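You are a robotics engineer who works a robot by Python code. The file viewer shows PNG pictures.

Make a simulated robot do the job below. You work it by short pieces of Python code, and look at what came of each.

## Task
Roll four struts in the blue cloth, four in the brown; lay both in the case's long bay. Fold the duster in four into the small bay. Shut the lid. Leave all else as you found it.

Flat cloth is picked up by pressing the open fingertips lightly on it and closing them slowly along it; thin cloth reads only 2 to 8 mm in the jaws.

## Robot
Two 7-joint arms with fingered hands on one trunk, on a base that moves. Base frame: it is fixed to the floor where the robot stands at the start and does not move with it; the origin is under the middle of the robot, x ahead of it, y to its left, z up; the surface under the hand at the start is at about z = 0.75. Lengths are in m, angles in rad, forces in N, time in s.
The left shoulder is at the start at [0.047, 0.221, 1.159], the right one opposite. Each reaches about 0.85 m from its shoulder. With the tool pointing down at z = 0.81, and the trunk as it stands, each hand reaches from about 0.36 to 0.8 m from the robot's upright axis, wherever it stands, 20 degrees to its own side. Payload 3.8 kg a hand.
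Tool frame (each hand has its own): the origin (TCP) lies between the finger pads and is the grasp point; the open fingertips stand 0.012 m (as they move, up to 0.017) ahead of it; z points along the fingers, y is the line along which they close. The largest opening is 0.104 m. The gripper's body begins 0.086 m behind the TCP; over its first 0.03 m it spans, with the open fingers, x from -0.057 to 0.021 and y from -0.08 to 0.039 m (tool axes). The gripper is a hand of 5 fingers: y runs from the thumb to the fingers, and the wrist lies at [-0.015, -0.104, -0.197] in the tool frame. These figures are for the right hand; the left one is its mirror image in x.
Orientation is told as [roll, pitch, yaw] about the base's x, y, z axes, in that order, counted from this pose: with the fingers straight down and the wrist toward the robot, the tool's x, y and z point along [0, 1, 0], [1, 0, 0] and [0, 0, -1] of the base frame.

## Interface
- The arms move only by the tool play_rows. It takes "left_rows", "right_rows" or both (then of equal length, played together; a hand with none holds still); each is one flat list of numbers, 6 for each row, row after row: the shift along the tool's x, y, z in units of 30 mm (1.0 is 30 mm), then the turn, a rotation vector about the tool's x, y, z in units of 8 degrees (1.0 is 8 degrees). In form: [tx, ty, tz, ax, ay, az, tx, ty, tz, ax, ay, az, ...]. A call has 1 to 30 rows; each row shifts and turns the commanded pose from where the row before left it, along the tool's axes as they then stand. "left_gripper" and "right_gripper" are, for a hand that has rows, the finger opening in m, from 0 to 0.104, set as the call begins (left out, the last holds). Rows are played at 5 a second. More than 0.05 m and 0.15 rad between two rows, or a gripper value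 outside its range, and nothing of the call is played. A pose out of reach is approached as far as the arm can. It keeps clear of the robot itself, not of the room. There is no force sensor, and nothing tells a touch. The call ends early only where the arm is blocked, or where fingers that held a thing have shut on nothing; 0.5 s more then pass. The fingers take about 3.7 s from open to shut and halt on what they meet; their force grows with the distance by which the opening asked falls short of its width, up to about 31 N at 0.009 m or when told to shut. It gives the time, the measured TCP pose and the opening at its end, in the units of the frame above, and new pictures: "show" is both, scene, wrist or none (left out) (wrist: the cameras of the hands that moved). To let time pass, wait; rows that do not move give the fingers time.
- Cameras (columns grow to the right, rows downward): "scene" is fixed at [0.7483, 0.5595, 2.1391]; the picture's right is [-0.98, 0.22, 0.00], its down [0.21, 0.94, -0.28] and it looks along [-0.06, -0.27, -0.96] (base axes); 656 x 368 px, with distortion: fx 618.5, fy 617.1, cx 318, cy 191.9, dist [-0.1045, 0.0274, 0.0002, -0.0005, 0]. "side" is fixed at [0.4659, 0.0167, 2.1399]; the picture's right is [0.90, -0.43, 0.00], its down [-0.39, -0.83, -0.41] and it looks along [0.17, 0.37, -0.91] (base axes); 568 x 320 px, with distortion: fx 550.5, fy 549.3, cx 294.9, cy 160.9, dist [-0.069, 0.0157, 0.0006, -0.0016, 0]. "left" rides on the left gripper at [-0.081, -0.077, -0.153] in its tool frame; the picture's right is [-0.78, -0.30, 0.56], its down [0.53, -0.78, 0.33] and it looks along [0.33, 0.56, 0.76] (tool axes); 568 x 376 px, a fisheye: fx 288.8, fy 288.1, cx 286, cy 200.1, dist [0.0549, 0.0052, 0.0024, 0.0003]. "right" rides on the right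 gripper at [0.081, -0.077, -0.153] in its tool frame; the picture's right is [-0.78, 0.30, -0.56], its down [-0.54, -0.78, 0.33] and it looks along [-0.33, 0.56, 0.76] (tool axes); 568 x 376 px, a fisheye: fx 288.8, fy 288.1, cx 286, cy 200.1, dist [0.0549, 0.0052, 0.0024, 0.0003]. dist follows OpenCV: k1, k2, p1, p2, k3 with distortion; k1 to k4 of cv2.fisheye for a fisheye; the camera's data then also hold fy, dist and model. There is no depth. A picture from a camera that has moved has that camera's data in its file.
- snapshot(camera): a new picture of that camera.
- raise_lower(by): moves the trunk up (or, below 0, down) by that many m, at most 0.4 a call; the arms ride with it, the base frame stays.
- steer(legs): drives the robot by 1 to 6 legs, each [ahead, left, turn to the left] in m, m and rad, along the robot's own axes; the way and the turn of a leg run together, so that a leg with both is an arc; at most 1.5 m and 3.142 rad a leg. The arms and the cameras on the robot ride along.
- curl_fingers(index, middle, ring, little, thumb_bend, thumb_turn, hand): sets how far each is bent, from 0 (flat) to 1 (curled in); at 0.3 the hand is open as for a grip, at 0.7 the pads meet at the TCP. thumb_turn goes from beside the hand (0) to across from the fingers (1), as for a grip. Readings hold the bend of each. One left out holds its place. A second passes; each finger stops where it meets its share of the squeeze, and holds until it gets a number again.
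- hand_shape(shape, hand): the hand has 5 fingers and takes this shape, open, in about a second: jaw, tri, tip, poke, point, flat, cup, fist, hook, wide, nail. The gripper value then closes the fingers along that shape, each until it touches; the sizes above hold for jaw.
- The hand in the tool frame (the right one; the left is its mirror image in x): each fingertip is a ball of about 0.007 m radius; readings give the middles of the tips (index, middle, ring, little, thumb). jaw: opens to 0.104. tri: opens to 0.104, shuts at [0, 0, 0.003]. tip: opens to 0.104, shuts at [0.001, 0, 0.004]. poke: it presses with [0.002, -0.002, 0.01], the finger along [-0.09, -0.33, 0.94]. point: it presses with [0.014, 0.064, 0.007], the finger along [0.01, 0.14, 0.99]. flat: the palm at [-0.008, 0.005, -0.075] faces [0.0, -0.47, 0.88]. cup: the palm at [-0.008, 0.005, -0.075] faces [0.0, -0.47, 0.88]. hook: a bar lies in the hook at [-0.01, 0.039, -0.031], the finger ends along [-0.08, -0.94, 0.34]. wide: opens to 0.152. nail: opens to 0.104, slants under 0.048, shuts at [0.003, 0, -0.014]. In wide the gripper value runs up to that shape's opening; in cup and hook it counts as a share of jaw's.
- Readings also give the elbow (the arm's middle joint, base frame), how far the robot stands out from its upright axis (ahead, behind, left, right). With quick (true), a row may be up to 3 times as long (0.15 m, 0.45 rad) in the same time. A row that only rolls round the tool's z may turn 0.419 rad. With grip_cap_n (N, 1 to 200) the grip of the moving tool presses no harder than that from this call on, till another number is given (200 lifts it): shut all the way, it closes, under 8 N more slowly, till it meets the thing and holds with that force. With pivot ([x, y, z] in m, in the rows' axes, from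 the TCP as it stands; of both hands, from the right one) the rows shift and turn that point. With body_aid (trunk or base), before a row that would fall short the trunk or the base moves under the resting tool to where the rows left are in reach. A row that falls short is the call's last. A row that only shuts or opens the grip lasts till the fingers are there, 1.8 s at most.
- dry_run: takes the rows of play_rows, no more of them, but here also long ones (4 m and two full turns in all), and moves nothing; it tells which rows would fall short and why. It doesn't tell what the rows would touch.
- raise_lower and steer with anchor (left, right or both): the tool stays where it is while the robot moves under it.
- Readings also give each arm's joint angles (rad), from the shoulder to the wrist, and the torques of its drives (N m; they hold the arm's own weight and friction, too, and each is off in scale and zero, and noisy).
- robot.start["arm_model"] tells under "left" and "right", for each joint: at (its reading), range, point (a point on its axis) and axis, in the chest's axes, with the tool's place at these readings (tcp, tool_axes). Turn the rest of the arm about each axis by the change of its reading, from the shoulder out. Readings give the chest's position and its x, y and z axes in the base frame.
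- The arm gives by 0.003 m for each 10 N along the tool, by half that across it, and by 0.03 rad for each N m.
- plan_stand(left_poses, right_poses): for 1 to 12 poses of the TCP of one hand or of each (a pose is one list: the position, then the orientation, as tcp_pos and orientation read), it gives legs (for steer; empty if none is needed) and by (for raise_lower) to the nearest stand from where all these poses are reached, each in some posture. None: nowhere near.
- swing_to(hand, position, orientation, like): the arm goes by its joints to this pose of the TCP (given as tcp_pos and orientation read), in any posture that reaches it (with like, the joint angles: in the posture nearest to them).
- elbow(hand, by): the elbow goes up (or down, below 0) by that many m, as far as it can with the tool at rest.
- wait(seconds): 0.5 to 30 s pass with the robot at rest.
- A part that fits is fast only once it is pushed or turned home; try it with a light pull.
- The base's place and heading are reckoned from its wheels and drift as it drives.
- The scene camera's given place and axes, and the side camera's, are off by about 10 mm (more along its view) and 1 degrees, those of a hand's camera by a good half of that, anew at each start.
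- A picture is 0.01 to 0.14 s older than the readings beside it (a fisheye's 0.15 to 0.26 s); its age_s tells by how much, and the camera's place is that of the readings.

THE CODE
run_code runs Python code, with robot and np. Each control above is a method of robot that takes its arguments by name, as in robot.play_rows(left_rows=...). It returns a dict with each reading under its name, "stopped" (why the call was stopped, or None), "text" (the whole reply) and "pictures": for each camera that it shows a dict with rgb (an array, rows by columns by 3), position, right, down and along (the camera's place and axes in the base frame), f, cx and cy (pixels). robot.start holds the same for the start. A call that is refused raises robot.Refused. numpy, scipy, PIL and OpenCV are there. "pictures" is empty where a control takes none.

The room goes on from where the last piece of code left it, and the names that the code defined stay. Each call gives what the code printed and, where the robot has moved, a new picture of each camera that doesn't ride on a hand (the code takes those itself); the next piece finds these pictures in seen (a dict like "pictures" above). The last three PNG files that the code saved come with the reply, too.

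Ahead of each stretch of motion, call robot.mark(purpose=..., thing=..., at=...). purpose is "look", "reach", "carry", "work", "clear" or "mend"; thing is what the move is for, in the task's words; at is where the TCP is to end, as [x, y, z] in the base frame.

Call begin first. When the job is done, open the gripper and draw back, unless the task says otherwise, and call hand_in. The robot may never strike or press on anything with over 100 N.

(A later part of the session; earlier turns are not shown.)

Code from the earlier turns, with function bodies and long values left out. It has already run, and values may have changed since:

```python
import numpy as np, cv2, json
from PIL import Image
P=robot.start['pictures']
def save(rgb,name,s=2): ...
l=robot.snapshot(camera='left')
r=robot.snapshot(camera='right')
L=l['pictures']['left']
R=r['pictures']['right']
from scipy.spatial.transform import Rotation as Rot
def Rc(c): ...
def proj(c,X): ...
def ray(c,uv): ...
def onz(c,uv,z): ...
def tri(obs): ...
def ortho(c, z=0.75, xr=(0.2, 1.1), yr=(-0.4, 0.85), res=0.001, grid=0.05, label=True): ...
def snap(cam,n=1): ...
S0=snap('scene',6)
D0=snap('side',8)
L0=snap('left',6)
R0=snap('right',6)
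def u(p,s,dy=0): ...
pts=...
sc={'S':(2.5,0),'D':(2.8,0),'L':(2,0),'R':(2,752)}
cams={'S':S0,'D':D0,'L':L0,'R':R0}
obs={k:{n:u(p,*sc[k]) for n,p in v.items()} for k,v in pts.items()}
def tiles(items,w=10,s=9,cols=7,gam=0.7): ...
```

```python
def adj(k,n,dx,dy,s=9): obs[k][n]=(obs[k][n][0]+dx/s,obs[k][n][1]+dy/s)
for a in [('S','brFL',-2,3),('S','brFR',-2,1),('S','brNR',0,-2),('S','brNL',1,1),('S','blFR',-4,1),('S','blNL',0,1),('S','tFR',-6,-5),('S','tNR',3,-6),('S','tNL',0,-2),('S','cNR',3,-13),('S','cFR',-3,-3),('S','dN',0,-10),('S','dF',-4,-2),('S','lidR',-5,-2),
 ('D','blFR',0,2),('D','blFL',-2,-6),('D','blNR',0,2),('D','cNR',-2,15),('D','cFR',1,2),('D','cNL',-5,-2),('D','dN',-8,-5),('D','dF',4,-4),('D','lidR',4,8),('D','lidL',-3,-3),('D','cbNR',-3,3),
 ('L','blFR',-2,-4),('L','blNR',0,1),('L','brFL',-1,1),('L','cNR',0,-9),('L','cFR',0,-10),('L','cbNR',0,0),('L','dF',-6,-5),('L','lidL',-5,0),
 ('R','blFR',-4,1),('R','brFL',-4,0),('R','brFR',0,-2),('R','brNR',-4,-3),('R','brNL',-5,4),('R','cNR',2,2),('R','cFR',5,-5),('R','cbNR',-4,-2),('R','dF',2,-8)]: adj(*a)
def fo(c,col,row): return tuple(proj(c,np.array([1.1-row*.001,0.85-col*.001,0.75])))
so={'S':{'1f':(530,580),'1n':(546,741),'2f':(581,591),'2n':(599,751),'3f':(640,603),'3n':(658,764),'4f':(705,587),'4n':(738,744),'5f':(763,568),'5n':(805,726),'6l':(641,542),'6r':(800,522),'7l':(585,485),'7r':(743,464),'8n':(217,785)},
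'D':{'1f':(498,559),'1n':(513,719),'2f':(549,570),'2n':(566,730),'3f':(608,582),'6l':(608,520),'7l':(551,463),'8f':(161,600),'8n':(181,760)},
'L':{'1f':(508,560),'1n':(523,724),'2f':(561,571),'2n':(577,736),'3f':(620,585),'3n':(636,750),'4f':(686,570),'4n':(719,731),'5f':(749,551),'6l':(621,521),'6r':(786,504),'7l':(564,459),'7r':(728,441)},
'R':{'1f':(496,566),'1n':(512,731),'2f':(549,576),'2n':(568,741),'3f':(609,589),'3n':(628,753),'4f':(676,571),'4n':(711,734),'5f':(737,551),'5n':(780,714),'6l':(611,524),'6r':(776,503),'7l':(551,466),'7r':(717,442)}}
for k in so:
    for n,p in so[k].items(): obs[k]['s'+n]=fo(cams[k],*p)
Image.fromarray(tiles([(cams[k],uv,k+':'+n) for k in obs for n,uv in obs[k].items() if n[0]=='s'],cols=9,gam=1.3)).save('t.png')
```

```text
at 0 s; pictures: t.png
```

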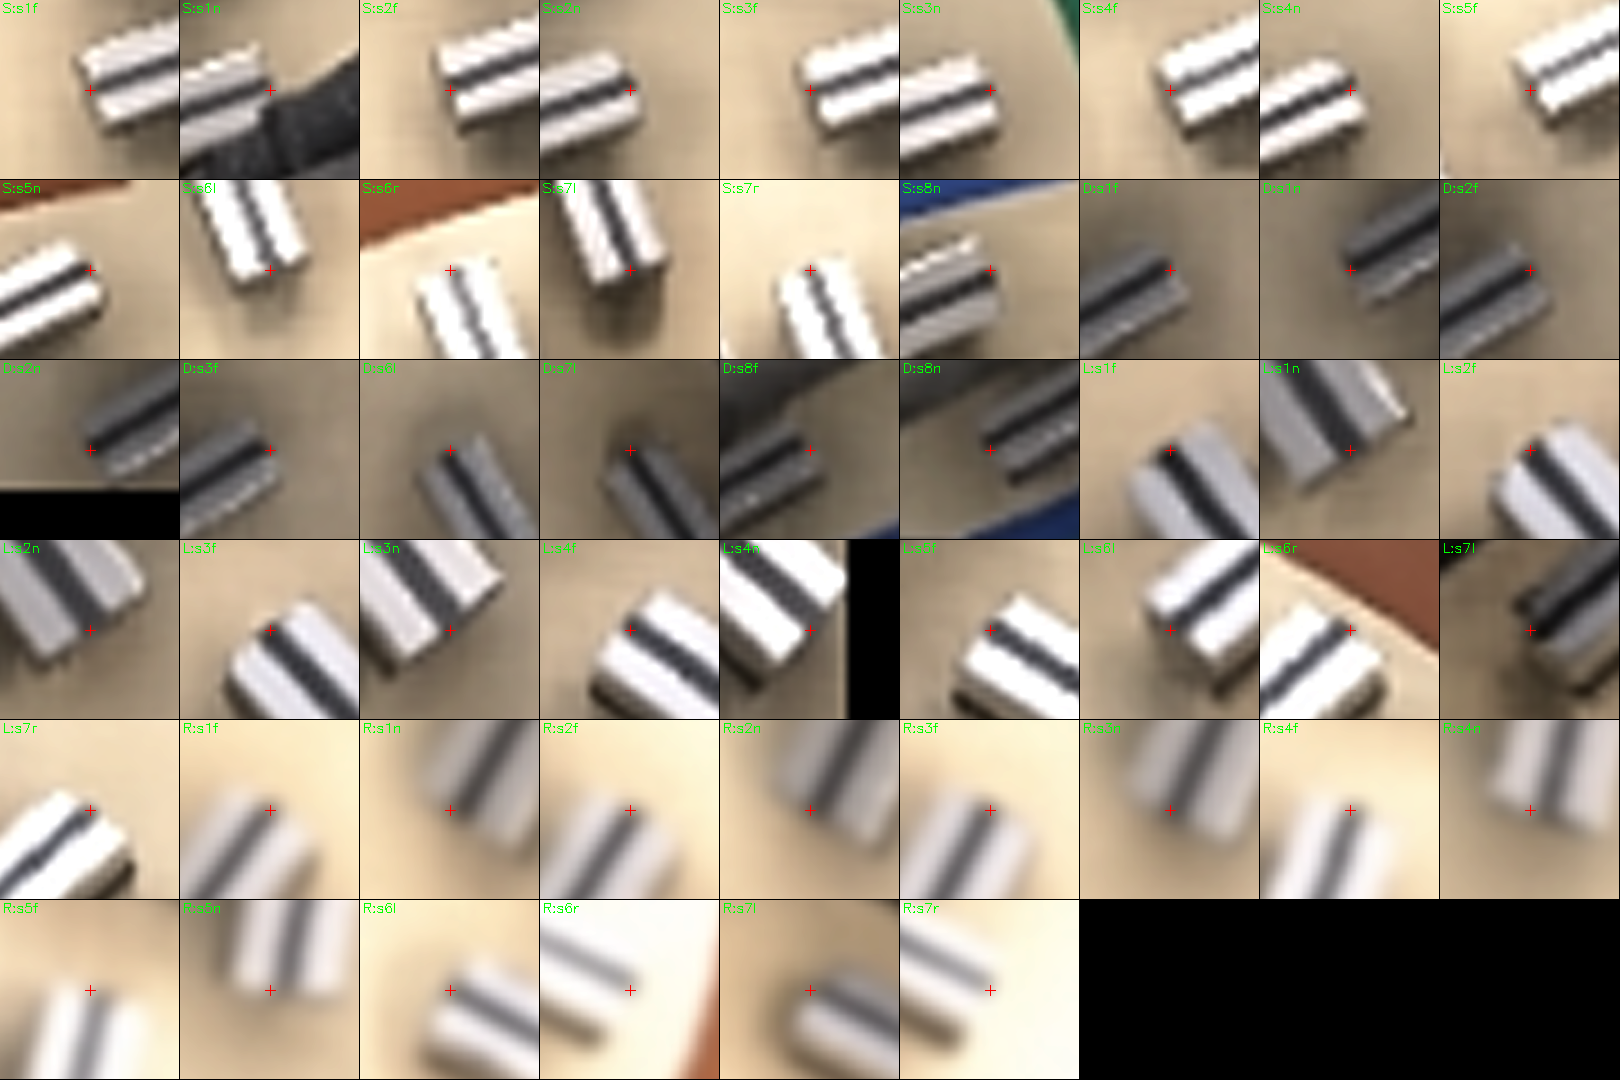

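```python
for a in [('S','s1f',2,-3),('S','s1n',-2,-6),('S','s2f',0,-4),('S','s2n',2,-6),('S','s3f',2,-4),('S','s3n',0,-6),('S','s4f',4,-1),('S','s4n',2,-9),('S','s5f',0,-8),('S','s5n',0,-3),('S','s6l',0,-1),('S','s6r',2,-3),('S','s7l',0,-2),('S','s7r',3,0),('S','s8n',0,3),
('D','s1f',-2,-5),('D','s1n',0,-5),('D','s2f',-2,-3),('D','s2n',0,-4),('D','s3f',-4,-6),('D','s6l',-1,2),('D','s7l',0,2),('D','s8f',-8,-10),('D','s8n',-2,-4),
('L','s1f',-3,2),('L','s1n',0,2),('L','s2f',0,0),('L','s2n',3,-6),('L','s3f',0,-2),('L','s3n',0,-10),('L','s4f',-2,-8),('L','s4n',0,-11),('L','s5f',0,-3),('L','s6l',5,-6),('L','s6r',-4,-3),('L','s7l',2,1),('L','s7r',-1,0),
('R','s1f',-1,-2),('R','s1n',10,5),('R','s2f',2,0),('R','s2n',8,5),('R','s3f',-4,0),('R','s3n',6,10),('R','s4f',0,-4),('R','s4n',14,5),('R','s5f',4,0),('R','s5n',12,0),('R','s6l',2,-2),('R','s6r',5,-3),('R','s7l',5,0),('R','s7r',2,-3)]: adj(*a)
from scipy.optimize import least_squares
def corr(c,d):
    # d: 3 shift + 3 rotvec, in the camera's own axes
    c=dict(c); R=Rc(c); c['position']=c['position']+R.T@d[:3]
    R2=(R.T@Rot.from_rotvec(d[3:]).as_matrix()).T
    c['right'],c['down'],c['along']=R2
    return c
names=sorted({n for k in obs for n in obs[k]})
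onT=[n for n in names if n[:2] in('br','bl') or n[0]=='t' or n=='cbNR']
onS=[n for n in names if n[0]=='s']; onC=['cNR','cFR','cNL','cFL']
X0={}
for n in names:
    o=[(cams[k],obs[k][n]) for k in obs if n in obs[k]]
    X0[n]=tri(o)[0] if len(o)>1 else onz(*o[0],0.83 if n in onC else 0.75)
def unpack(p):
    d={k:p[6*i:6*i+6] for i,k in enumerate('SDLR')}
    return d,p[24:27],{n:p[27+3*i:30+3*i] for i,n in enumerate(names)}
def res(p):
    d,zz,X=unpack(p); r=[]
    for k in 'SDLR':
        c=corr(cams[k],d[k]); ns=list(obs[k])
        r+=list(((proj(c,np.array([X[n] for n in ns]))-np.array([obs[k][n] for n in ns]))/0.5).ravel())
        sp,sr=(np.array([.008,.008,.015]),np.radians(.7)) if k in 'SD' else (.004,np.radians(.4))
        r+=list(d[k][:3]/sp)+list(d[k][3:]/sr)
    for n in onT: r.append((X[n][2]-zz[0]-(0.002 if n[0]=='b' else 0))/.001)
    for n in onS: r.append((X[n][2]-zz[1])/.0005)
    for n in onC: r.append((X[n][2]-zz[2])/.001)
    r.append((zz[0]-.75)/.005)
    return np.array(r)
p0=np.r_[np.zeros(24),.75,.77,.83,np.concatenate([X0[n] for n in names])]
sol=least_squares(res,p0,loss='soft_l1',f_scale=1.5)
dC,zz,XP=unpack(sol.x)
np.set_printoptions(precision=4,suppress=True,linewidth=170)
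print(zz, np.sqrt(np.mean(sol.fun**2)))
for k in dC: print(k,dC[k][:3],np.degrees(dC[k][3:]))
for n in names: print(n,XP[n],{k:np.round(proj(corr(cams[k],dC[k]),XP[n])-obs[k][n],1).tolist() for k in obs if n in obs[k]})
CC={k:corr(cams[k],dC[k]) for k in cams}
# wall foot line in the scene picture
for p in [(1345,850),(1500,785),(1638,730)]: print('wall foot',onz(CC['S'],u(p,2.5),0.0),onz(CC['S'],u(p,2.5),0.08))
for p in [(165,893),(280,825),(392,762)]: print('wall foot D',onz(CC['D'],u(p,2.8),0.0),onz(CC['D'],u(p,2.8),0.08))
```

```text
[0.7524 0.7727 0.8367] 0.4736759918573262
S [ 0.0022  0.0029 -0.008 ] [-0.6242 -0.2021  0.4994]
D [ 0.0025 -0.0009  0.0016] [-0.3838 -0.4222 -0.133 ]
L [-0.002   0.0008 -0.0023] [-0.1202 -0.0158 -0.3313]
R [-0.0005  0.0019  0.0065] [-0.1295 -0.1478  0.8564]
blFL [0.5958 0.6615 0.7544] {'D': [-0.0, 0.0]}
blFR [0.6215 0.4046 0.7544] {'S': [-0.0, -0.0], 'D': [0.1, 0.1], 'L': [0.1, 0.1], 'R': [-0.0, -0.2]}
blNL [0.2987 0.6381 0.7544] {'S': [0.0, 0.0]}
blNR [0.3232 0.3783 0.7543] {'D': [-0.1, -0.2], 'L': [0.1, -0.1]}
brFL [0.6609 0.0713 0.7543] {'S': [-0.0, -0.3], 'L': [0.0, 0.1], 'R': [-0.1, -0.2]}
brFR [ 0.6868 -0.1858  0.7543] {'S': [0.1, 0.2], 'R': [0.3, 0.0]}
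brNL [0.3642 0.0457 0.7544] {'S': [-0.2, -0.3], 'R': [-0.2, 0.0]}
brNR [ 0.39   -0.2112  0.7546] {'S': [-0.3, -0.3], 'R': [-0.4, 0.1]}
cFL [0.8366 0.7085 0.8367] {'D': [-0.0, 0.0]}
cFR [0.8934 0.1786 0.8366] {'S': [-0.2, -0.9], 'D': [-0.1, -0.2], 'L': [-0.0, 0.2], 'R': [-0.2, -0.1]}
cNL [0.6175 0.6855 0.8367] {'D': [-0.0, 0.0]}
cNR [0.6752 0.1539 0.8367] {'S': [-0.1, 0.4], 'D': [-0.2, -1.1], 'L': [0.1, -0.4], 'R': [0.1, 0.9]}
cbNR [0.6818 0.1567 0.7524] {'D': [0.1, -0.2], 'L': [-0.2, -0.4], 'R': [-0.2, 0.6]}
dF [0.8635 0.3795 0.8234] {'S': [-0.2, -0.0], 'D': [0.1, 0.3], 'L': [0.0, -0.1], 'R': [-0.6, -0.1]}
dN [0.6635 0.3574 0.8264] {'S': [-0.3, -0.1], 'D': [-0.3, -0.0]}
lidL [0.8709 0.7122 1.0592] {'D': [0.1, 0.1], 'L': [-0.1, 0.1]}
lidR [0.9276 0.184  1.0597] {'S': [0.1, 0.0], 'D': [0.1, -0.0]}
s1f [0.5298 0.343  0.7727] {'S': [0.5, 0.1], 'D': [0.0, 0.1], 'L': [-0.1, -0.1], 'R': [0.2, -0.0]}
s1n [0.373  0.3273 0.7727] {'S': [0.1, 0.0], 'D': [-0.0, 0.2], 'L': [-0.1, -0.1], 'R': [-0.1, 0.1]}
s2f [0.5194 0.292  0.7727] {'S': [0.3, -0.1], 'D': [0.2, 0.1], 'L': [-0.2, 0.1], 'R': [0.1, -0.0]}
s2n [0.3625 0.2748 0.7727] {'S': [-0.2, -0.2], 'D': [0.1, 0.2], 'L': [-0.1, 0.0], 'R': [-0.2, 0.1]}
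s3f [0.5066 0.2353 0.7727] {'S': [0.5, 0.3], 'D': [-0.3, 0.2], 'L': [-0.1, 0.1], 'R': [0.9, -0.2]}
s3n [0.3499 0.218  0.7727] {'S': [-0.1, 0.2], 'L': [0.2, -0.0], 'R': [-0.1, -0.1]}
s4f [0.5225 0.1719 0.7728] {'S': [0.1, 0.2], 'L': [-0.2, 0.1], 'R': [0.3, 0.3]}
s4n [0.3684 0.1386 0.7727] {'S': [-0.1, 0.2], 'L': [0.3, 0.1], 'R': [0.1, -0.2]}
s5f [0.5405 0.1125 0.7728] {'S': [0.4, 0.1], 'L': [-0.6, 0.1], 'R': [0.6, 0.3]}
s5n [0.3866 0.0738 0.7727] {'S': [-0.1, 0.1], 'R': [-0.0, 0.1]}
s6l [0.568  0.2332 0.7727] {'S': [0.0, -0.1], 'D': [0.0, 0.1], 'L': [-0.1, -0.0], 'R': [-0.1, -0.1]}
s6r [0.586  0.0767 0.7727] {'S': [0.1, -0.0], 'L': [0.1, -0.1], 'R': [-0.1, -0.1]}
s7l [0.6246 0.2888 0.7728] {'S': [0.1, 0.4], 'D': [0.3, 0.1], 'L': [0.5, 0.3], 'R': [0.1, -0.3]}
s7r [0.6442 0.1326 0.7728] {'S': [-0.3, -0.1], 'L': [0.3, 0.1], 'R': [-0.2, -0.2]}
s8f [0.4868 0.6759 0.7727] {'D': [-0.0, 0.0]}
s8n [0.3312 0.6538 0.7727] {'S': [0.1, -0.1], 'D': [0.1, -0.2]}
tFR [ 1.0214 -0.1969  0.7524] {'S': [0.0, 0.0]}
tNL [0.2676 0.6757 0.7524] {'S': [-0.2, 0.0], 'D': [-0.2, 0.0]}
tNR [ 0.3705 -0.2681  0.7524] {'S': [0.0, 0.0]}
wall foot [0.0096 0.6665 0.    ] [0.0371 0.6627 0.08  ]
wall foot [-0.2329  0.635   0.    ] [-0.1963  0.6324  0.08  ]
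wall foot [-0.4564  0.611   0.    ] [-0.4115  0.6093  0.08  ]
wall foot D [-0.2461  0.6542  0.    ] [-0.2193  0.6304  0.08  ]
wall foot D [-0.0725  0.6774  0.    ] [-0.0522  0.6527  0.08  ]
wall foot D [0.0989 0.696  0.    ] [0.1127 0.6706 0.08  ]
at 0 s; pictures: none, as the robot has not moved
```

```python
from scipy.spatial.transform import Slerp, RotationSpline
from scipy.interpolate import PchipInterpolator
TH=np.radians(6.22); ZT=0.7524
RT=Rot.from_euler('z',TH).as_matrix()
def B(u,v,z): return RT@np.array([u,v,z])
def U(X): return np.asarray(X)@RT
RZ0=np.array([[0,1,0],[1,0,0],[0,0,-1.]]).T
def ori2R(o): return Rot.from_euler('xyz',o).as_matrix()@RZ0
def R2ori(R): return Rot.from_matrix(R@RZ0.T).as_euler('xyz')
def TP(u,v,z,yaw=0,pitch=0,roll=0):
    return (B(u,v,z), ori2R([np.radians(roll),np.radians(pitch),np.radians(yaw)+TH]))
last=dict(robot.start)
def meas(h,r=None):
    r=r or last
    return (np.array(r[h+'_tcp_pos']),ori2R(r[h+'_orientation']))
cmd={h:meas(h) for h in('left','right')}
def desc(p):
    o=np.degrees(R2ori(p[1])); o[2]-=np.degrees(TH)
    return 'uvz %s yaw %.1f pitch %.1f roll %.1f'%(np.round(U(p[0]),4),o[2],o[1],o[0])
def dense(poses,N=400,knots=None):
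    Pp=np.array([p[0] for p in poses]); Rr=Rot.from_matrix(np.array([p[1] for p in poses]))
    if knots is None:
        d=np.maximum(np.linalg.norm(np.diff(Pp,axis=0),axis=1)/.045,(Rr[1:]*Rr[:-1].inv()).magnitude()/.135)
        knots=np.r_[0,np.cumsum(np.maximum(d,1e-3)**0.75)]
    s=np.linspace(0,knots[-1],N)
    pp=PchipInterpolator(knots,U(Pp))(s)@RT.T
    q=Rr.as_quat()
    for i in range(1,len(q)):
        if q[i]@q[i-1]<0: q[i]=-q[i]
    rr=Rot.from_quat(PchipInterpolator(knots,q)(s))
    return pp,rr
def timing(ds,v,w,ease=True,n=None,vend=None,vstart=None):
    c=0
    for pp,rr in ds:
        dl=np.linalg.norm(np.diff(pp,axis=0),axis=1); s=np.r_[0,np.cumsum(dl)][:-1]; rem=dl.sum()-s
        vv=np.full(len(dl),v)
        if ease:
            vv=np.minimum(vv,np.sqrt((vstart or .012)**2+2*.012*s)); vv=np.minimum(vv,np.sqrt((vend or .008)**2+2*.008*rem))
        c=np.maximum(c,np.maximum(dl/vv,(rr[1:]*rr[:-1].inv()).magnitude()/w))
    t=np.r_[0,np.cumsum(c+1e-9)]; n=max(n or 1,int(np.ceil(t[-1]-1e-6)))
    return np.interp(np.linspace(0,t[-1],n+1),t,np.arange(len(t)))
def sample(d,idx):
    pp,rr=d; ii=np.arange(len(pp))
    P_=np.stack([np.interp(idx,ii,pp[:,k]) for k in range(3)],1); R_=Slerp(ii,rr)(np.clip(idx,0,len(pp)-1)).as_matrix()
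    return list(zip(P_,R_))
def torows(seq):
    rows=[]
    for a,b in zip(seq[:-1],seq[1:]):
        rows.append(np.r_[a[1].T@(b[0]-a[0])/.03,Rot.from_matrix(a[1].T@b[1]).as_rotvec()/np.radians(8)])
    return np.array(rows)
def plan(left=None,right=None,v=.045,w=.14,n=None,start=None,ease=True,vend=None,vstart=None):
    W={h:p for h,p in(('left',left),('right',right)) if p is not None}
    st=start or cmd
    kn=None
    if len(W)==2 and len(left)==len(right): 
        d=0
        for h in W:
            ps=[st[h]]+W[h]; Pp=np.array([p[0] for p in ps]); Rr=Rot.from_matrix(np.array([p[1] for p in ps]))
            d=np.maximum(d,np.maximum(np.linalg.norm(np.diff(Pp,axis=0),axis=1)/.045,(Rr[1:]*Rr[:-1].inv()).magnitude()/.135))
        kn=np.r_[0,np.cumsum(np.maximum(d,1e-3)**.75)]
    D={h:dense([st[h]]+W[h],knots=kn) for h in W}
    idx=timing(list(D.values()),v,w,ease,n,vend,vstart)
    return {h:sample(D[h],idx) for h in W}
def report(r,hs=('left','right')):
    print('t=%.1f stopped=%s'%(r['time_s'],r['stopped']))
    for h in hs:
        m=meas(h,r)
        print(' ',h,desc(m),'| err(mm) %s'%np.round(1000*U(m[0]-cmd[h][0]),1),'w',r[h+'_gripper_width'],'elbow',np.round(U(r[h+'_elbow']),3),'q',r[h+'_joint angles'])
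def go(left=None,right=None,lg=None,rg=None,hold=0,pre=0,extra={},quiet=False,**k):
    global last
    S=plan(left,right,**k)
    S={h:[s[0]]*pre+s+[s[-1]]*hold for h,s in S.items()}
    rows={h:torows(S[h]) for h in S}; n=len(next(iter(rows.values())))
    nch=int(np.ceil(n/30)); cuts=np.linspace(0,n,nch+1).round().astype(int)
    for a,b in zip(cuts[:-1],cuts[1:]):
        kw={h+'_rows':[float(x) for x in rows[h][a:b].ravel()] for h in rows}
        if a==0:
            if lg is not None: kw['left_gripper']=lg
            if rg is not None: kw['right_gripper']=rg
        r=robot.play_rows(**kw,**extra); last=r
        for h in S: cmd[h]=S[h][b]
        if r['stopped']:
            print('STOPPED',r['text']); report(r,tuple(S))
            for h in S: cmd[h]=meas(h)
            raise RuntimeError('stopped: %s'%r['stopped'])
    if not quiet: print('rows',n,end=' '); report(r,tuple(S))
    return r
def dry(left=None,right=None,**k):
    out=[]
    S=plan(left,right,**k); n=len(next(iter(S.values())))-1
    if n>30:
        ii=np.linspace(0,n,31).round().astype(int); S={h:[S[h][i] for i in ii] for h in S}
    r=robot.dry_run(**{h+'_rows':[float(x) for x in torows(S[h]).ravel()] for h in S})
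    print(n,'rows:',r['text']); return r
SU={}
for i in '12345678':
    a,b=[XP[n] for n in names if n.startswith('s'+i)]
    SU[int(i)]=(U((a+b)/2),np.degrees(np.arctan2(*(U(a-b)[1::-1]))),np.linalg.norm(a-b)); print(i,SU[int(i)])
for n in names:
    if n[0]!='s': print(n,U(XP[n]))
r=dry(left=[TP(.46,.207,.86,-90),TP(.46,.207,.772,-90),TP(.46,.207,.83,-90),TP(.485,.468,.82,0),TP(.485,.468,.775,0),TP(.485,.468,.85,0),TP(.479,.61,.85,90),TP(.479,.617,.772,90)])
print(r.keys())
```

```text
1 (array([0.485 , 0.2843, 0.7727]), np.float64(-0.511168973227438), np.float64(0.15757491912337154))
2 (array([0.4691, 0.234 , 0.7727]), np.float64(0.029489463739535305), np.float64(0.15785448223514756))
3 (array([0.4503, 0.1789, 0.7727]), np.float64(0.07992150486578145), np.float64(0.15765965447650518))
4 (array([0.4597, 0.1061, 0.7728]), np.float64(5.981321772741976), np.float64(0.15769472392686407))
5 (array([0.4709, 0.0424, 0.7728]), np.float64(7.886422561866322), np.float64(0.15871107922698038))
6 (array([0.5904, 0.0915, 0.7727]), np.float64(90.31940471122962), np.float64(0.15756962585093454))
7 (array([0.6535, 0.1407, 0.7728]), np.float64(90.93864163770745), np.float64(0.15743174654643788))
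8 (array([0.4786, 0.6166, 0.7727]), np.float64(1.8636697194117815), np.float64(0.15719744658386975))
blFL [0.664  0.5931 0.7544]
blFR [0.6617 0.3349 0.7544]
blNL [0.3661 0.602  0.7544]
blNR [0.3623 0.3411 0.7543]
brFL [ 0.6648 -0.0008  0.7543]
brFR [ 0.6626 -0.2591  0.7543]
brNL [0.367  0.0059 0.7544]
brNR [ 0.3649 -0.2522  0.7546]
cFL [0.9085 0.6137 0.8367]
cFR [0.9075 0.0808 0.8366]
cNL [0.6881 0.6146 0.8367]
cNR [0.6879 0.0798 0.8367]
cbNR [0.6948 0.0819 0.7524]
dF [0.8995 0.2837 0.8234]
dN [0.6983 0.2834 0.8264]
lidL [0.9429 0.6137 1.0592]
lidR [0.9421 0.0824 1.0597]
tFR [ 0.9941 -0.3064  0.7524]
tNL [0.3392 0.6427 0.7524]
tNR [ 0.3393 -0.3067  0.7524]
43 rows: every row is in reach
left fingertips at the last pose, as now bent (base frame): [[0.409, 0.724, 0.769], [0.392, 0.723, 0.768], [0.375, 0.722, 0.772], [0.36, 0.718, 0.791], [0.415, 0.607, 0.77]]
dict_keys(['stopped', 'text', 'every row is in reach', 'left fingertips at the last pose, as now bent (base frame)', 'pictures'])
at 0 s; pictures: scene, side
```

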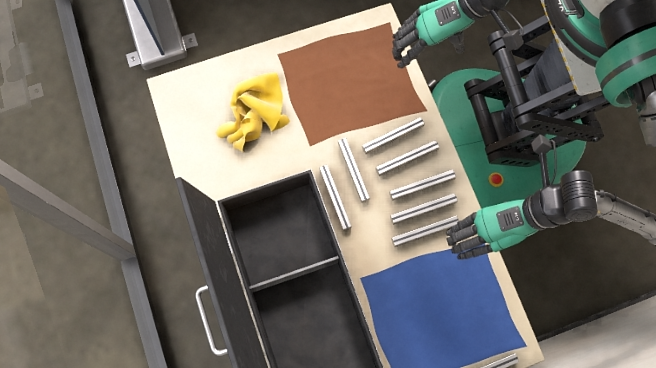

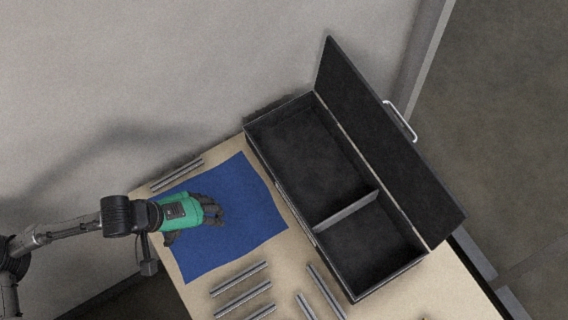

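```python
key={'scene':'S','side':'D','left':'L','right':'R'}
def cam(name,n=3):
    return corr(snap(name,n),dC[key[name]])
def tips(h,r=None):
    r=r or last; p,R=meas(h,r); return p+np.array(r[h+'_fingertips'])@R.T
def draw(c,s=2,pts=[],circ=[],lines=[],crop=None,gam=1.0):
    im=c['rgb']; x0=y0=0
    if crop is not None:
        x0,y0,x1,y1=[int(a) for a in crop]; x0=max(x0,0);y0=max(y0,0); im=im[y0:y1,x0:x1]
    im=cv2.resize(im,None,fx=s,fy=s,interpolation=cv2.INTER_CUBIC)
    if gam!=1: im=(255*(im/255.)**gam).astype(np.uint8)
    f=lambda X:((proj(c,X)-[x0,y0]+.5)*s-.5)
    for X in pts: cv2.drawMarker(im,tuple(int(round(a)) for a in f(X)),(255,0,0),cv2.MARKER_CROSS,10,1)
    for X in circ:
        q=f(X); rr=0.007/np.linalg.norm(X-c['position'])*c['f']*s
        cv2.circle(im,tuple(int(round(a)) for a in q),int(round(rr)),(255,0,255),1)
    for Ln in lines:
        Ln=np.array(Ln); Q=np.concatenate([np.linspace(a,b,12) for a,b in zip(Ln[:-1],Ln[1:])])
        cv2.polylines(im,[np.round(f(Q)).astype(np.int32)],False,(255,0,0),1)
    return im
def hs(*ims):
    H=max(i.shape[0] for i in ims); return np.hstack([np.pad(i,((0,H-i.shape[0]),(0,4),(0,0))) for i in ims])
def vs(*ims):
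    W=max(i.shape[1] for i in ims); return np.vstack([np.pad(i,((0,4),(0,W-i.shape[1]),(0,0))) for i in ims])
def out(im,name='a.png'): Image.fromarray(im).save(name)
out(hs(draw(CC['L'],3.5,circ=tips('left'),crop=(170,120,380,376),gam=.7),draw(CC['R'],3.5,circ=tips('right'),crop=(220,120,430,376),gam=.7)),'a.png')
out(hs(draw(CC['S'],6,circ=tips('left'),crop=(435,195,535,275),gam=.7),draw(CC['S'],6,circ=tips('right'),crop=(380,0,480,80),gam=.7),draw(CC['D'],6,circ=tips('left'),crop=(150,175,240,255),gam=.7)),'b.png')
```

```text
at 0 s; pictures: a.png, b.png
```

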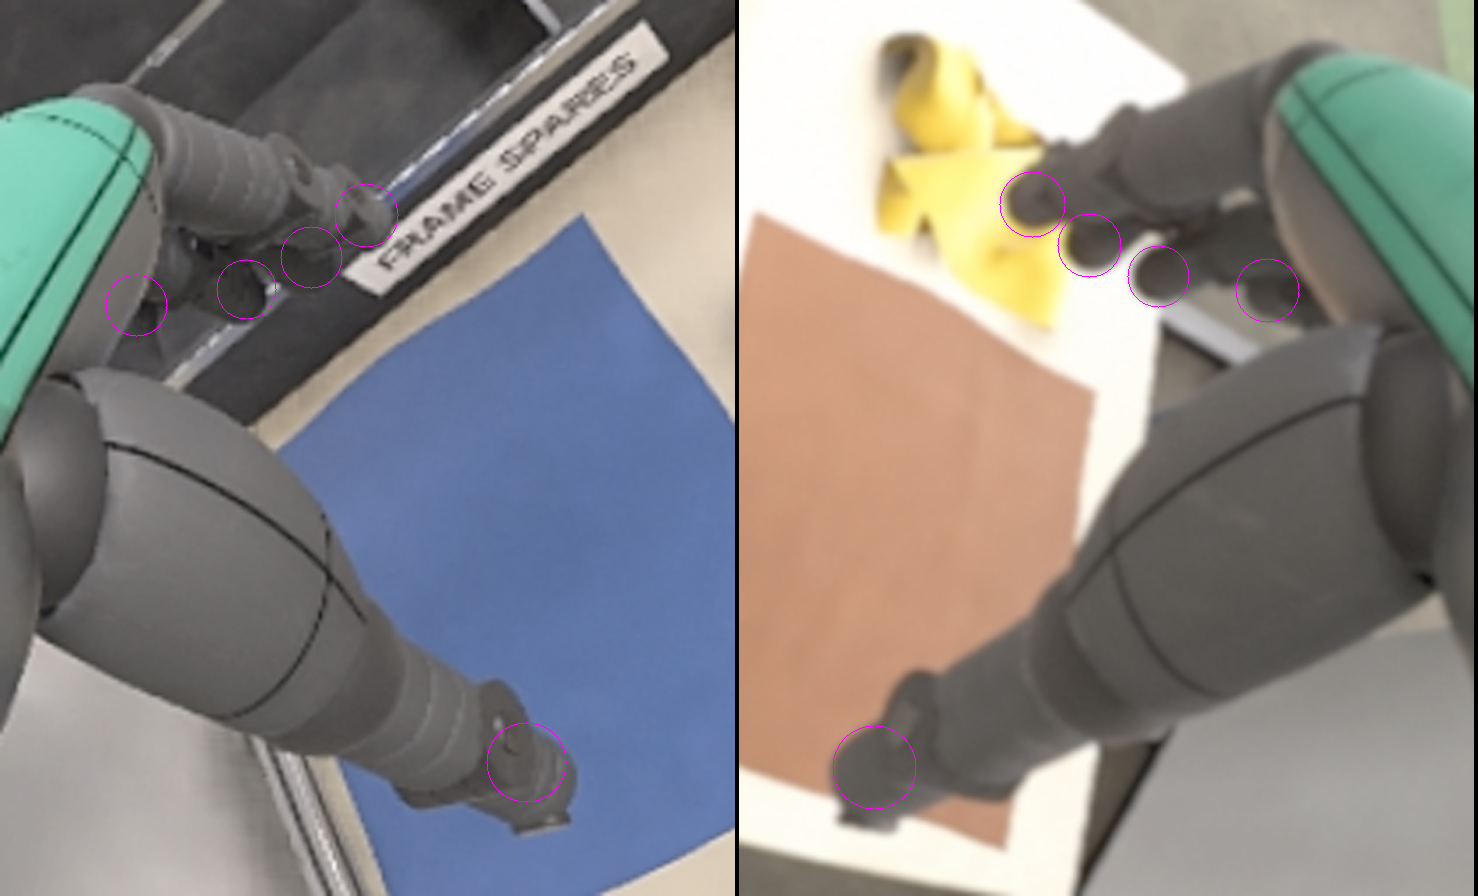

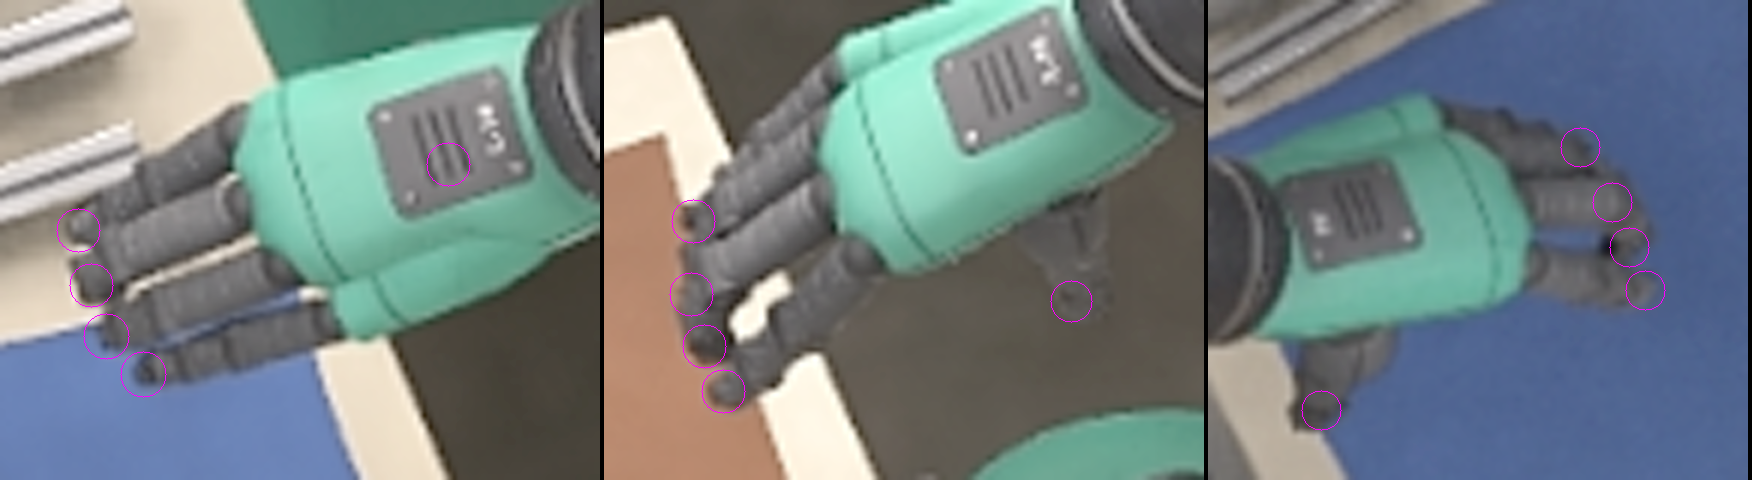

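```python
robot.mark(purpose='reach',thing='two struts for the blue cloth',at=B(.456,.2065,.772).tolist())
go(left=[TP(.456,.2065,.815,-90)],lg=.088)
print(last['left_fingertips'],last['left_bend'])
cl=cam('left')
def box(c,ang,L=.16,Wd=.02,z=None):
    a=np.radians(ang); e=np.array([np.cos(a),np.sin(a),0]); f=np.array([-np.sin(a),np.cos(a),0]); c=np.array(c,float)
    if z is not None: c[2]=z
    return [RT@(c+e*L/2*i+f*Wd/2*j) for i,j in[(1,1),(1,-1),(-1,-1),(-1,1),(1,1)]]
out(draw(cl,2.5,circ=tips('left'),lines=[box(SU[i][0],SU[i][1]) for i in SU]))
```

```text
rows 12 t=3.0 stopped=None
  left uvz [0.4557 0.2062 0.8142] yaw -90.1 pitch -0.1 roll -0.1 | err(mm) [-0.3 -0.3 -0.8] w 0.0891 elbow [0.171 0.448 1.013] q [0.44, 1.023, -0.431, 1.777, 1.627, -1.312, -1.131]
[[-0.0061, 0.0508, 0.0034], [0.0114, 0.0512, 0.0045], [0.0266, 0.051, -0.0009], [0.0427, 0.052, -0.0158], [0.0, -0.0519, 0.0031]] [0.36, 0.36, 0.36, 0.36, 0.36, 0.98]
at 3 s; pictures: scene, side, a.png
```

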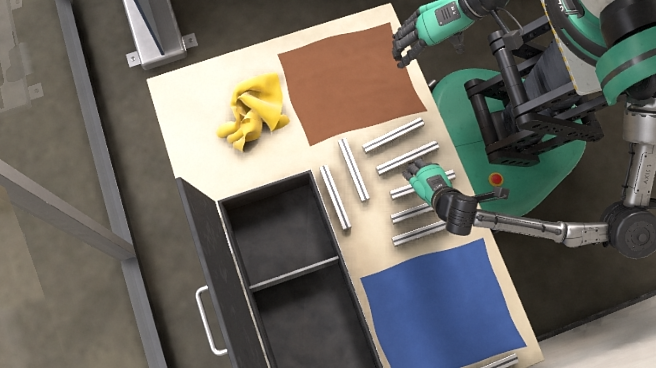

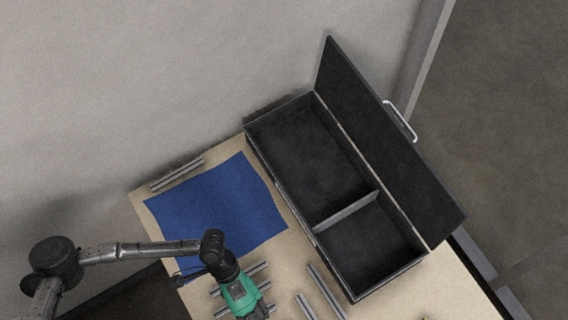

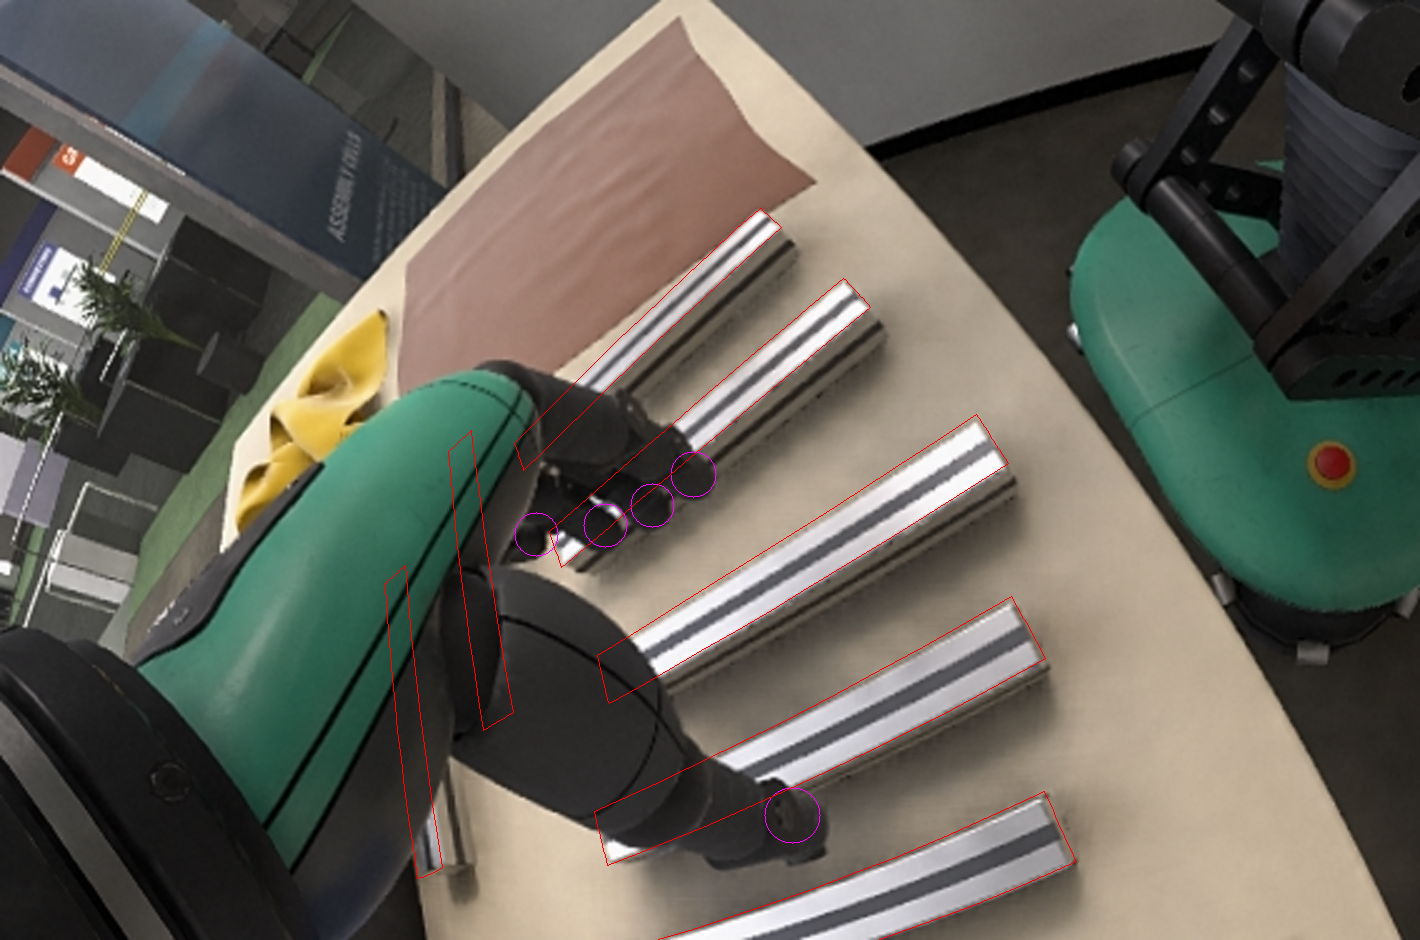

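```python
def grip(h,w,n=1,cap=None):
    global last
    kw={h+'_rows':[0.]*6*n,h+'_gripper':w}
    if cap: kw['grip_cap_n']=cap
    last=robot.play_rows(**kw); report(last,(h,)); print('  tips',last[h+'_fingertips'],'bend',last[h+'_bend'])
    return last
go(left=[TP(.456,.206,.7685,-90)],v=.025)
grip('left',0.0,cap=22)
cl=cam('left')
out(draw(cl,2.5,circ=tips('left')))
```

```text
rows 3 t=3.9 stopped=None
  left uvz [0.4558 0.2061 0.768 ] yaw -90.1 pitch -0.1 roll -0.2 | err(mm) [-0.2  0.1 -0.5] w 0.0891 elbow [0.169 0.438 0.996] q [0.408, 0.965, -0.469, 1.693, 1.581, -1.26, -1.208]
t=9.1 stopped=None
  left uvz [0.4558 0.2059 0.7679] yaw -90.0 pitch -0.1 roll -0.2 | err(mm) [-0.2 -0.1 -0.6] w 0.0303 elbow [0.169 0.438 0.996] q [0.407, 0.967, -0.469, 1.695, 1.581, -1.258, -1.208]
  tips [[-0.0068, 0.0231, 0.0044], [0.0109, 0.0219, 0.0031], [0.027, 0.021, 0.0002], [0.0432, 0.0186, -0.0117], [-0.0007, -0.0268, 0.0033]] bend [0.58, 0.59, 0.6, 0.63, 0.55, 1.0]
at 9 s; pictures: scene, side, a.png
```

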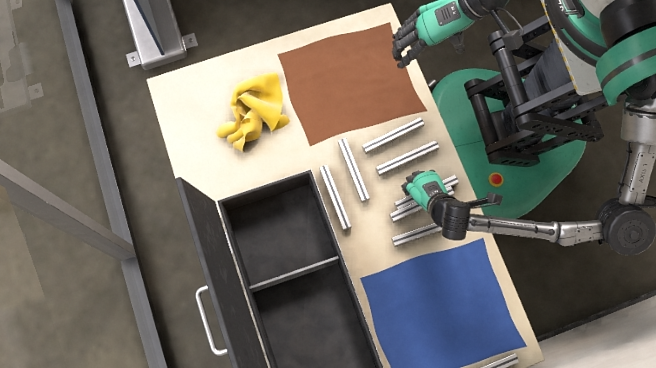

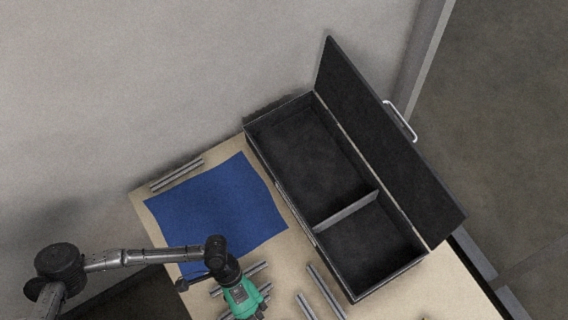

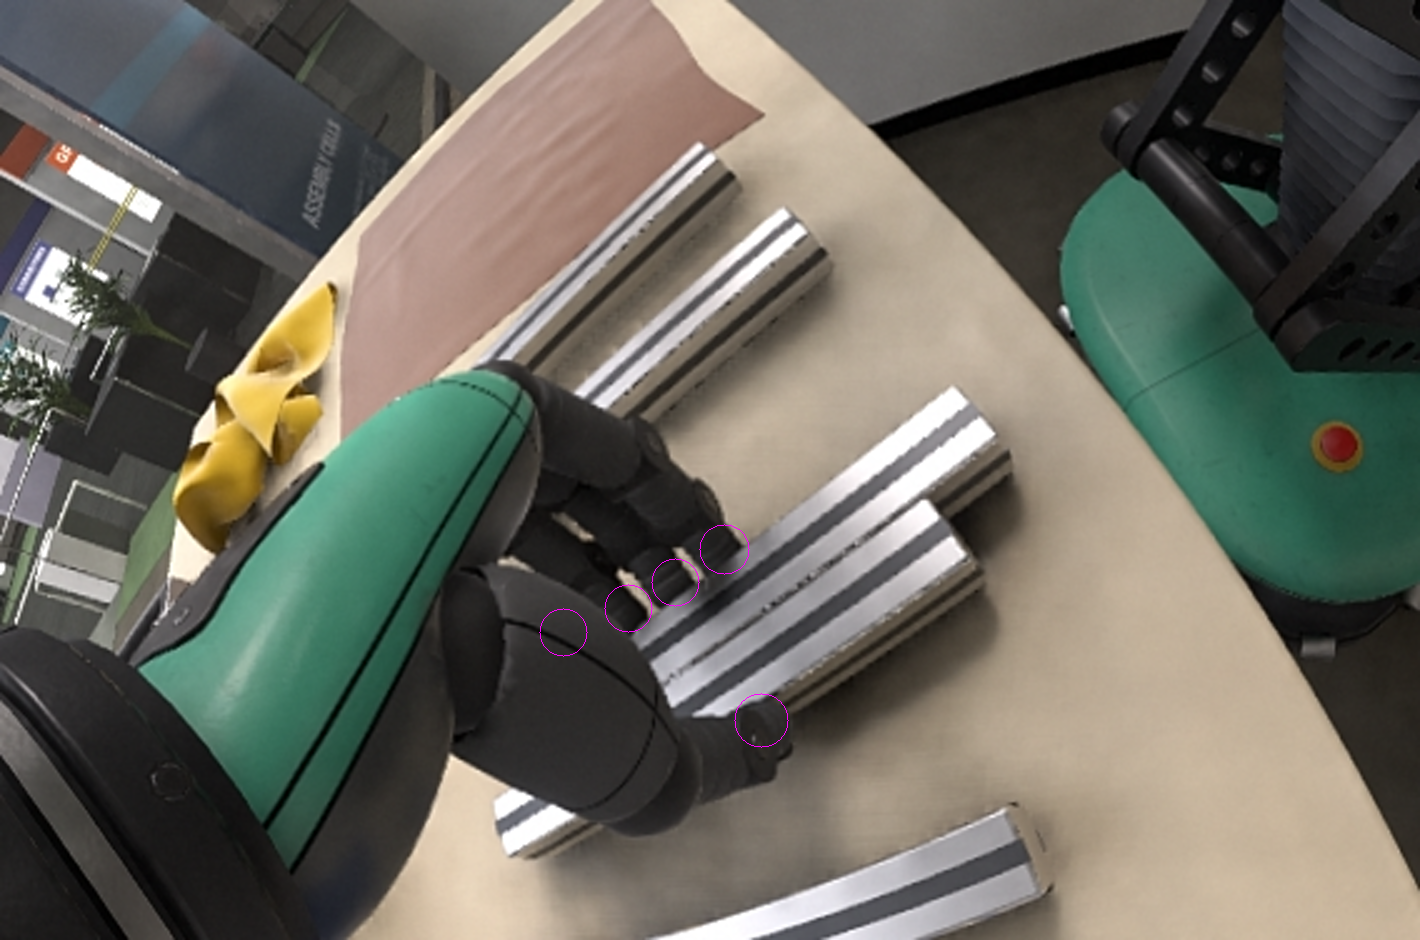

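```python
def otab(c,z=ZT,ur=(0.3,0.95),vr=(-0.35,0.7),res=0.001,grid=0.05,gam=1.0,pts=[],alpha=.25):
    us=np.arange(ur[1],ur[0],-res); vs_=np.arange(vr[1],vr[0],-res)
    Uu,Vv=np.meshgrid(us,vs_,indexing='ij')
    uv=proj(c,np.stack([Uu,Vv,np.full_like(Uu,z)],-1)@RT.T).astype(np.float32)
    im=cv2.remap(c['rgb'],uv[...,0],uv[...,1],cv2.INTER_CUBIC)
    if gam!=1: im=(255*(im/255.)**gam).astype(np.uint8)
    if grid:
        ov=im.copy()
        gu=np.arange(np.ceil(ur[0]/grid-1e-6)*grid,ur[1],grid); gv=np.arange(np.ceil(vr[0]/grid-1e-6)*grid,vr[1],grid)
        for x in gu: r=int(round((ur[1]-x)/res)); cv2.line(ov,(0,r),(im.shape[1],r),(0,255,255),1)
        for y in gv: cc=int(round((vr[1]-y)/res)); cv2.line(ov,(cc,0),(cc,im.shape[0]),(0,255,255),1)
        im=cv2.addWeighted(im,1-alpha,ov,alpha,0)
        for x in gu: r=int(round((ur[1]-x)/res)); cv2.putText(im,'%.2f'%x,(2,r-2),0,0.4,(255,0,0),1)
        for y in gv: cc=int(round((vr[1]-y)/res)); cv2.putText(im,'%.2f'%y,(cc-14,12),0,0.4,(255,0,0),1)
    for p in pts:
        cv2.drawMarker(im,(int(round((vr[1]-p[1])/res)),int(round((ur[1]-p[0])/res))),(255,0,255),cv2.MARKER_CROSS,10,1)
    return im
cs=cam('scene')
out(hs(otab(cl,.7722,(.35,.58),(.12,.32),.0003,.02,pts=U(tips('left'))),otab(cs,.7722,(.35,.58),(.12,.32),.0003,.02)))
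out(hs(otab(cs,ZT,(.32,.72),(.3,.68),.0005,.02),otab(cam('side'),ZT,(.32,.72),(.3,.68),.0005,.02,gam=.7)),'b.png')
```

```text
at 12 s; pictures: a.png, b.png
```

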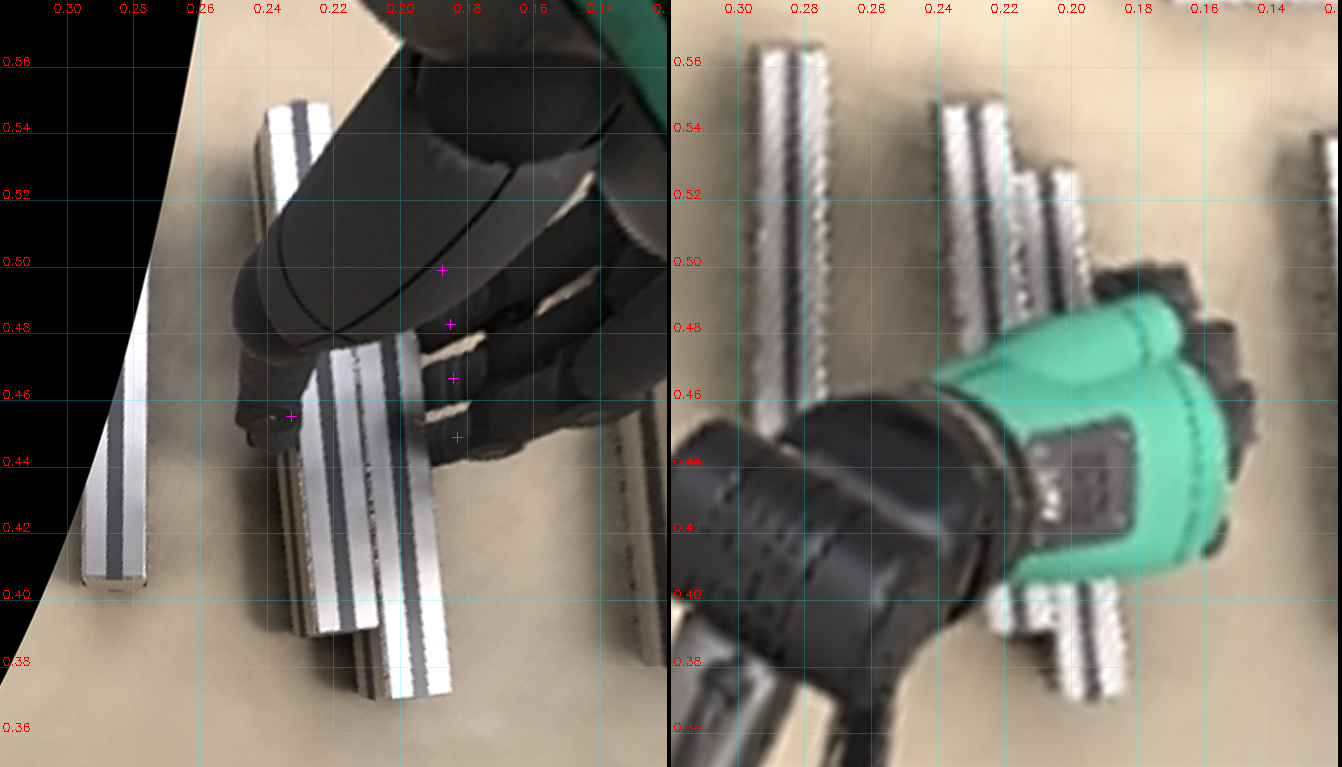

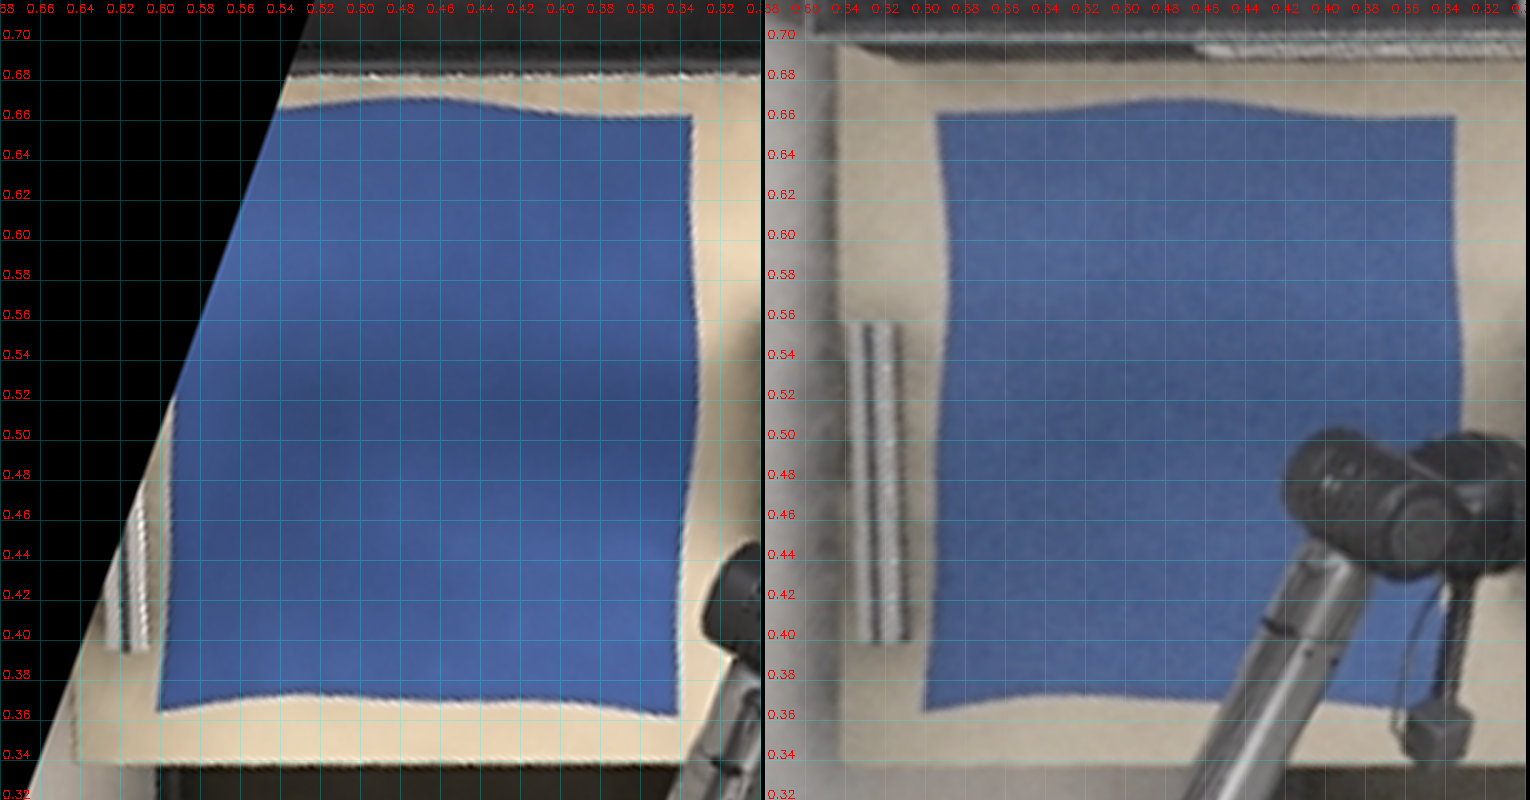

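```python
robot.mark(purpose='carry',thing='two struts onto the blue cloth',at=B(.505,.4595,.771).tolist())
go(left=[TP(.456,.208,.805,-89),TP(.48,.33,.83,-48),TP(.505,.4595,.79,-5)],v=.04,w=.125)
print(last['left_fingertips'])
cl=cam('left');cs=cam('scene')
out(draw(cl,2,circ=tips('left')))
out(hs(otab(cl,.7722+.022,(.42,.60),(.35,.58),.0003,.02,pts=U(tips('left'))),otab(cs,.7722+.022,(.42,.60),(.35,.58),.0003,.02)),'b.png')
```

```text
rows 15 t=15.7 stopped=None
  left uvz [0.5047 0.4593 0.7892] yaw -5.0 pitch 0.1 roll -0.2 | err(mm) [-0.3 -0.2 -0.8] w 0.03 elbow [0.087 0.497 1.083] q [-0.433, 1.297, 0.274, 1.674, 1.253, -0.658, 0.079]
[[-0.0068, 0.0231, 0.0044], [0.0095, 0.0219, 0.0034], [0.027, 0.0203, -0.0009], [0.0432, 0.0186, -0.0117], [-0.0007, -0.0268, 0.0033]]
at 16 s; pictures: scene, side, a.png, b.png
```

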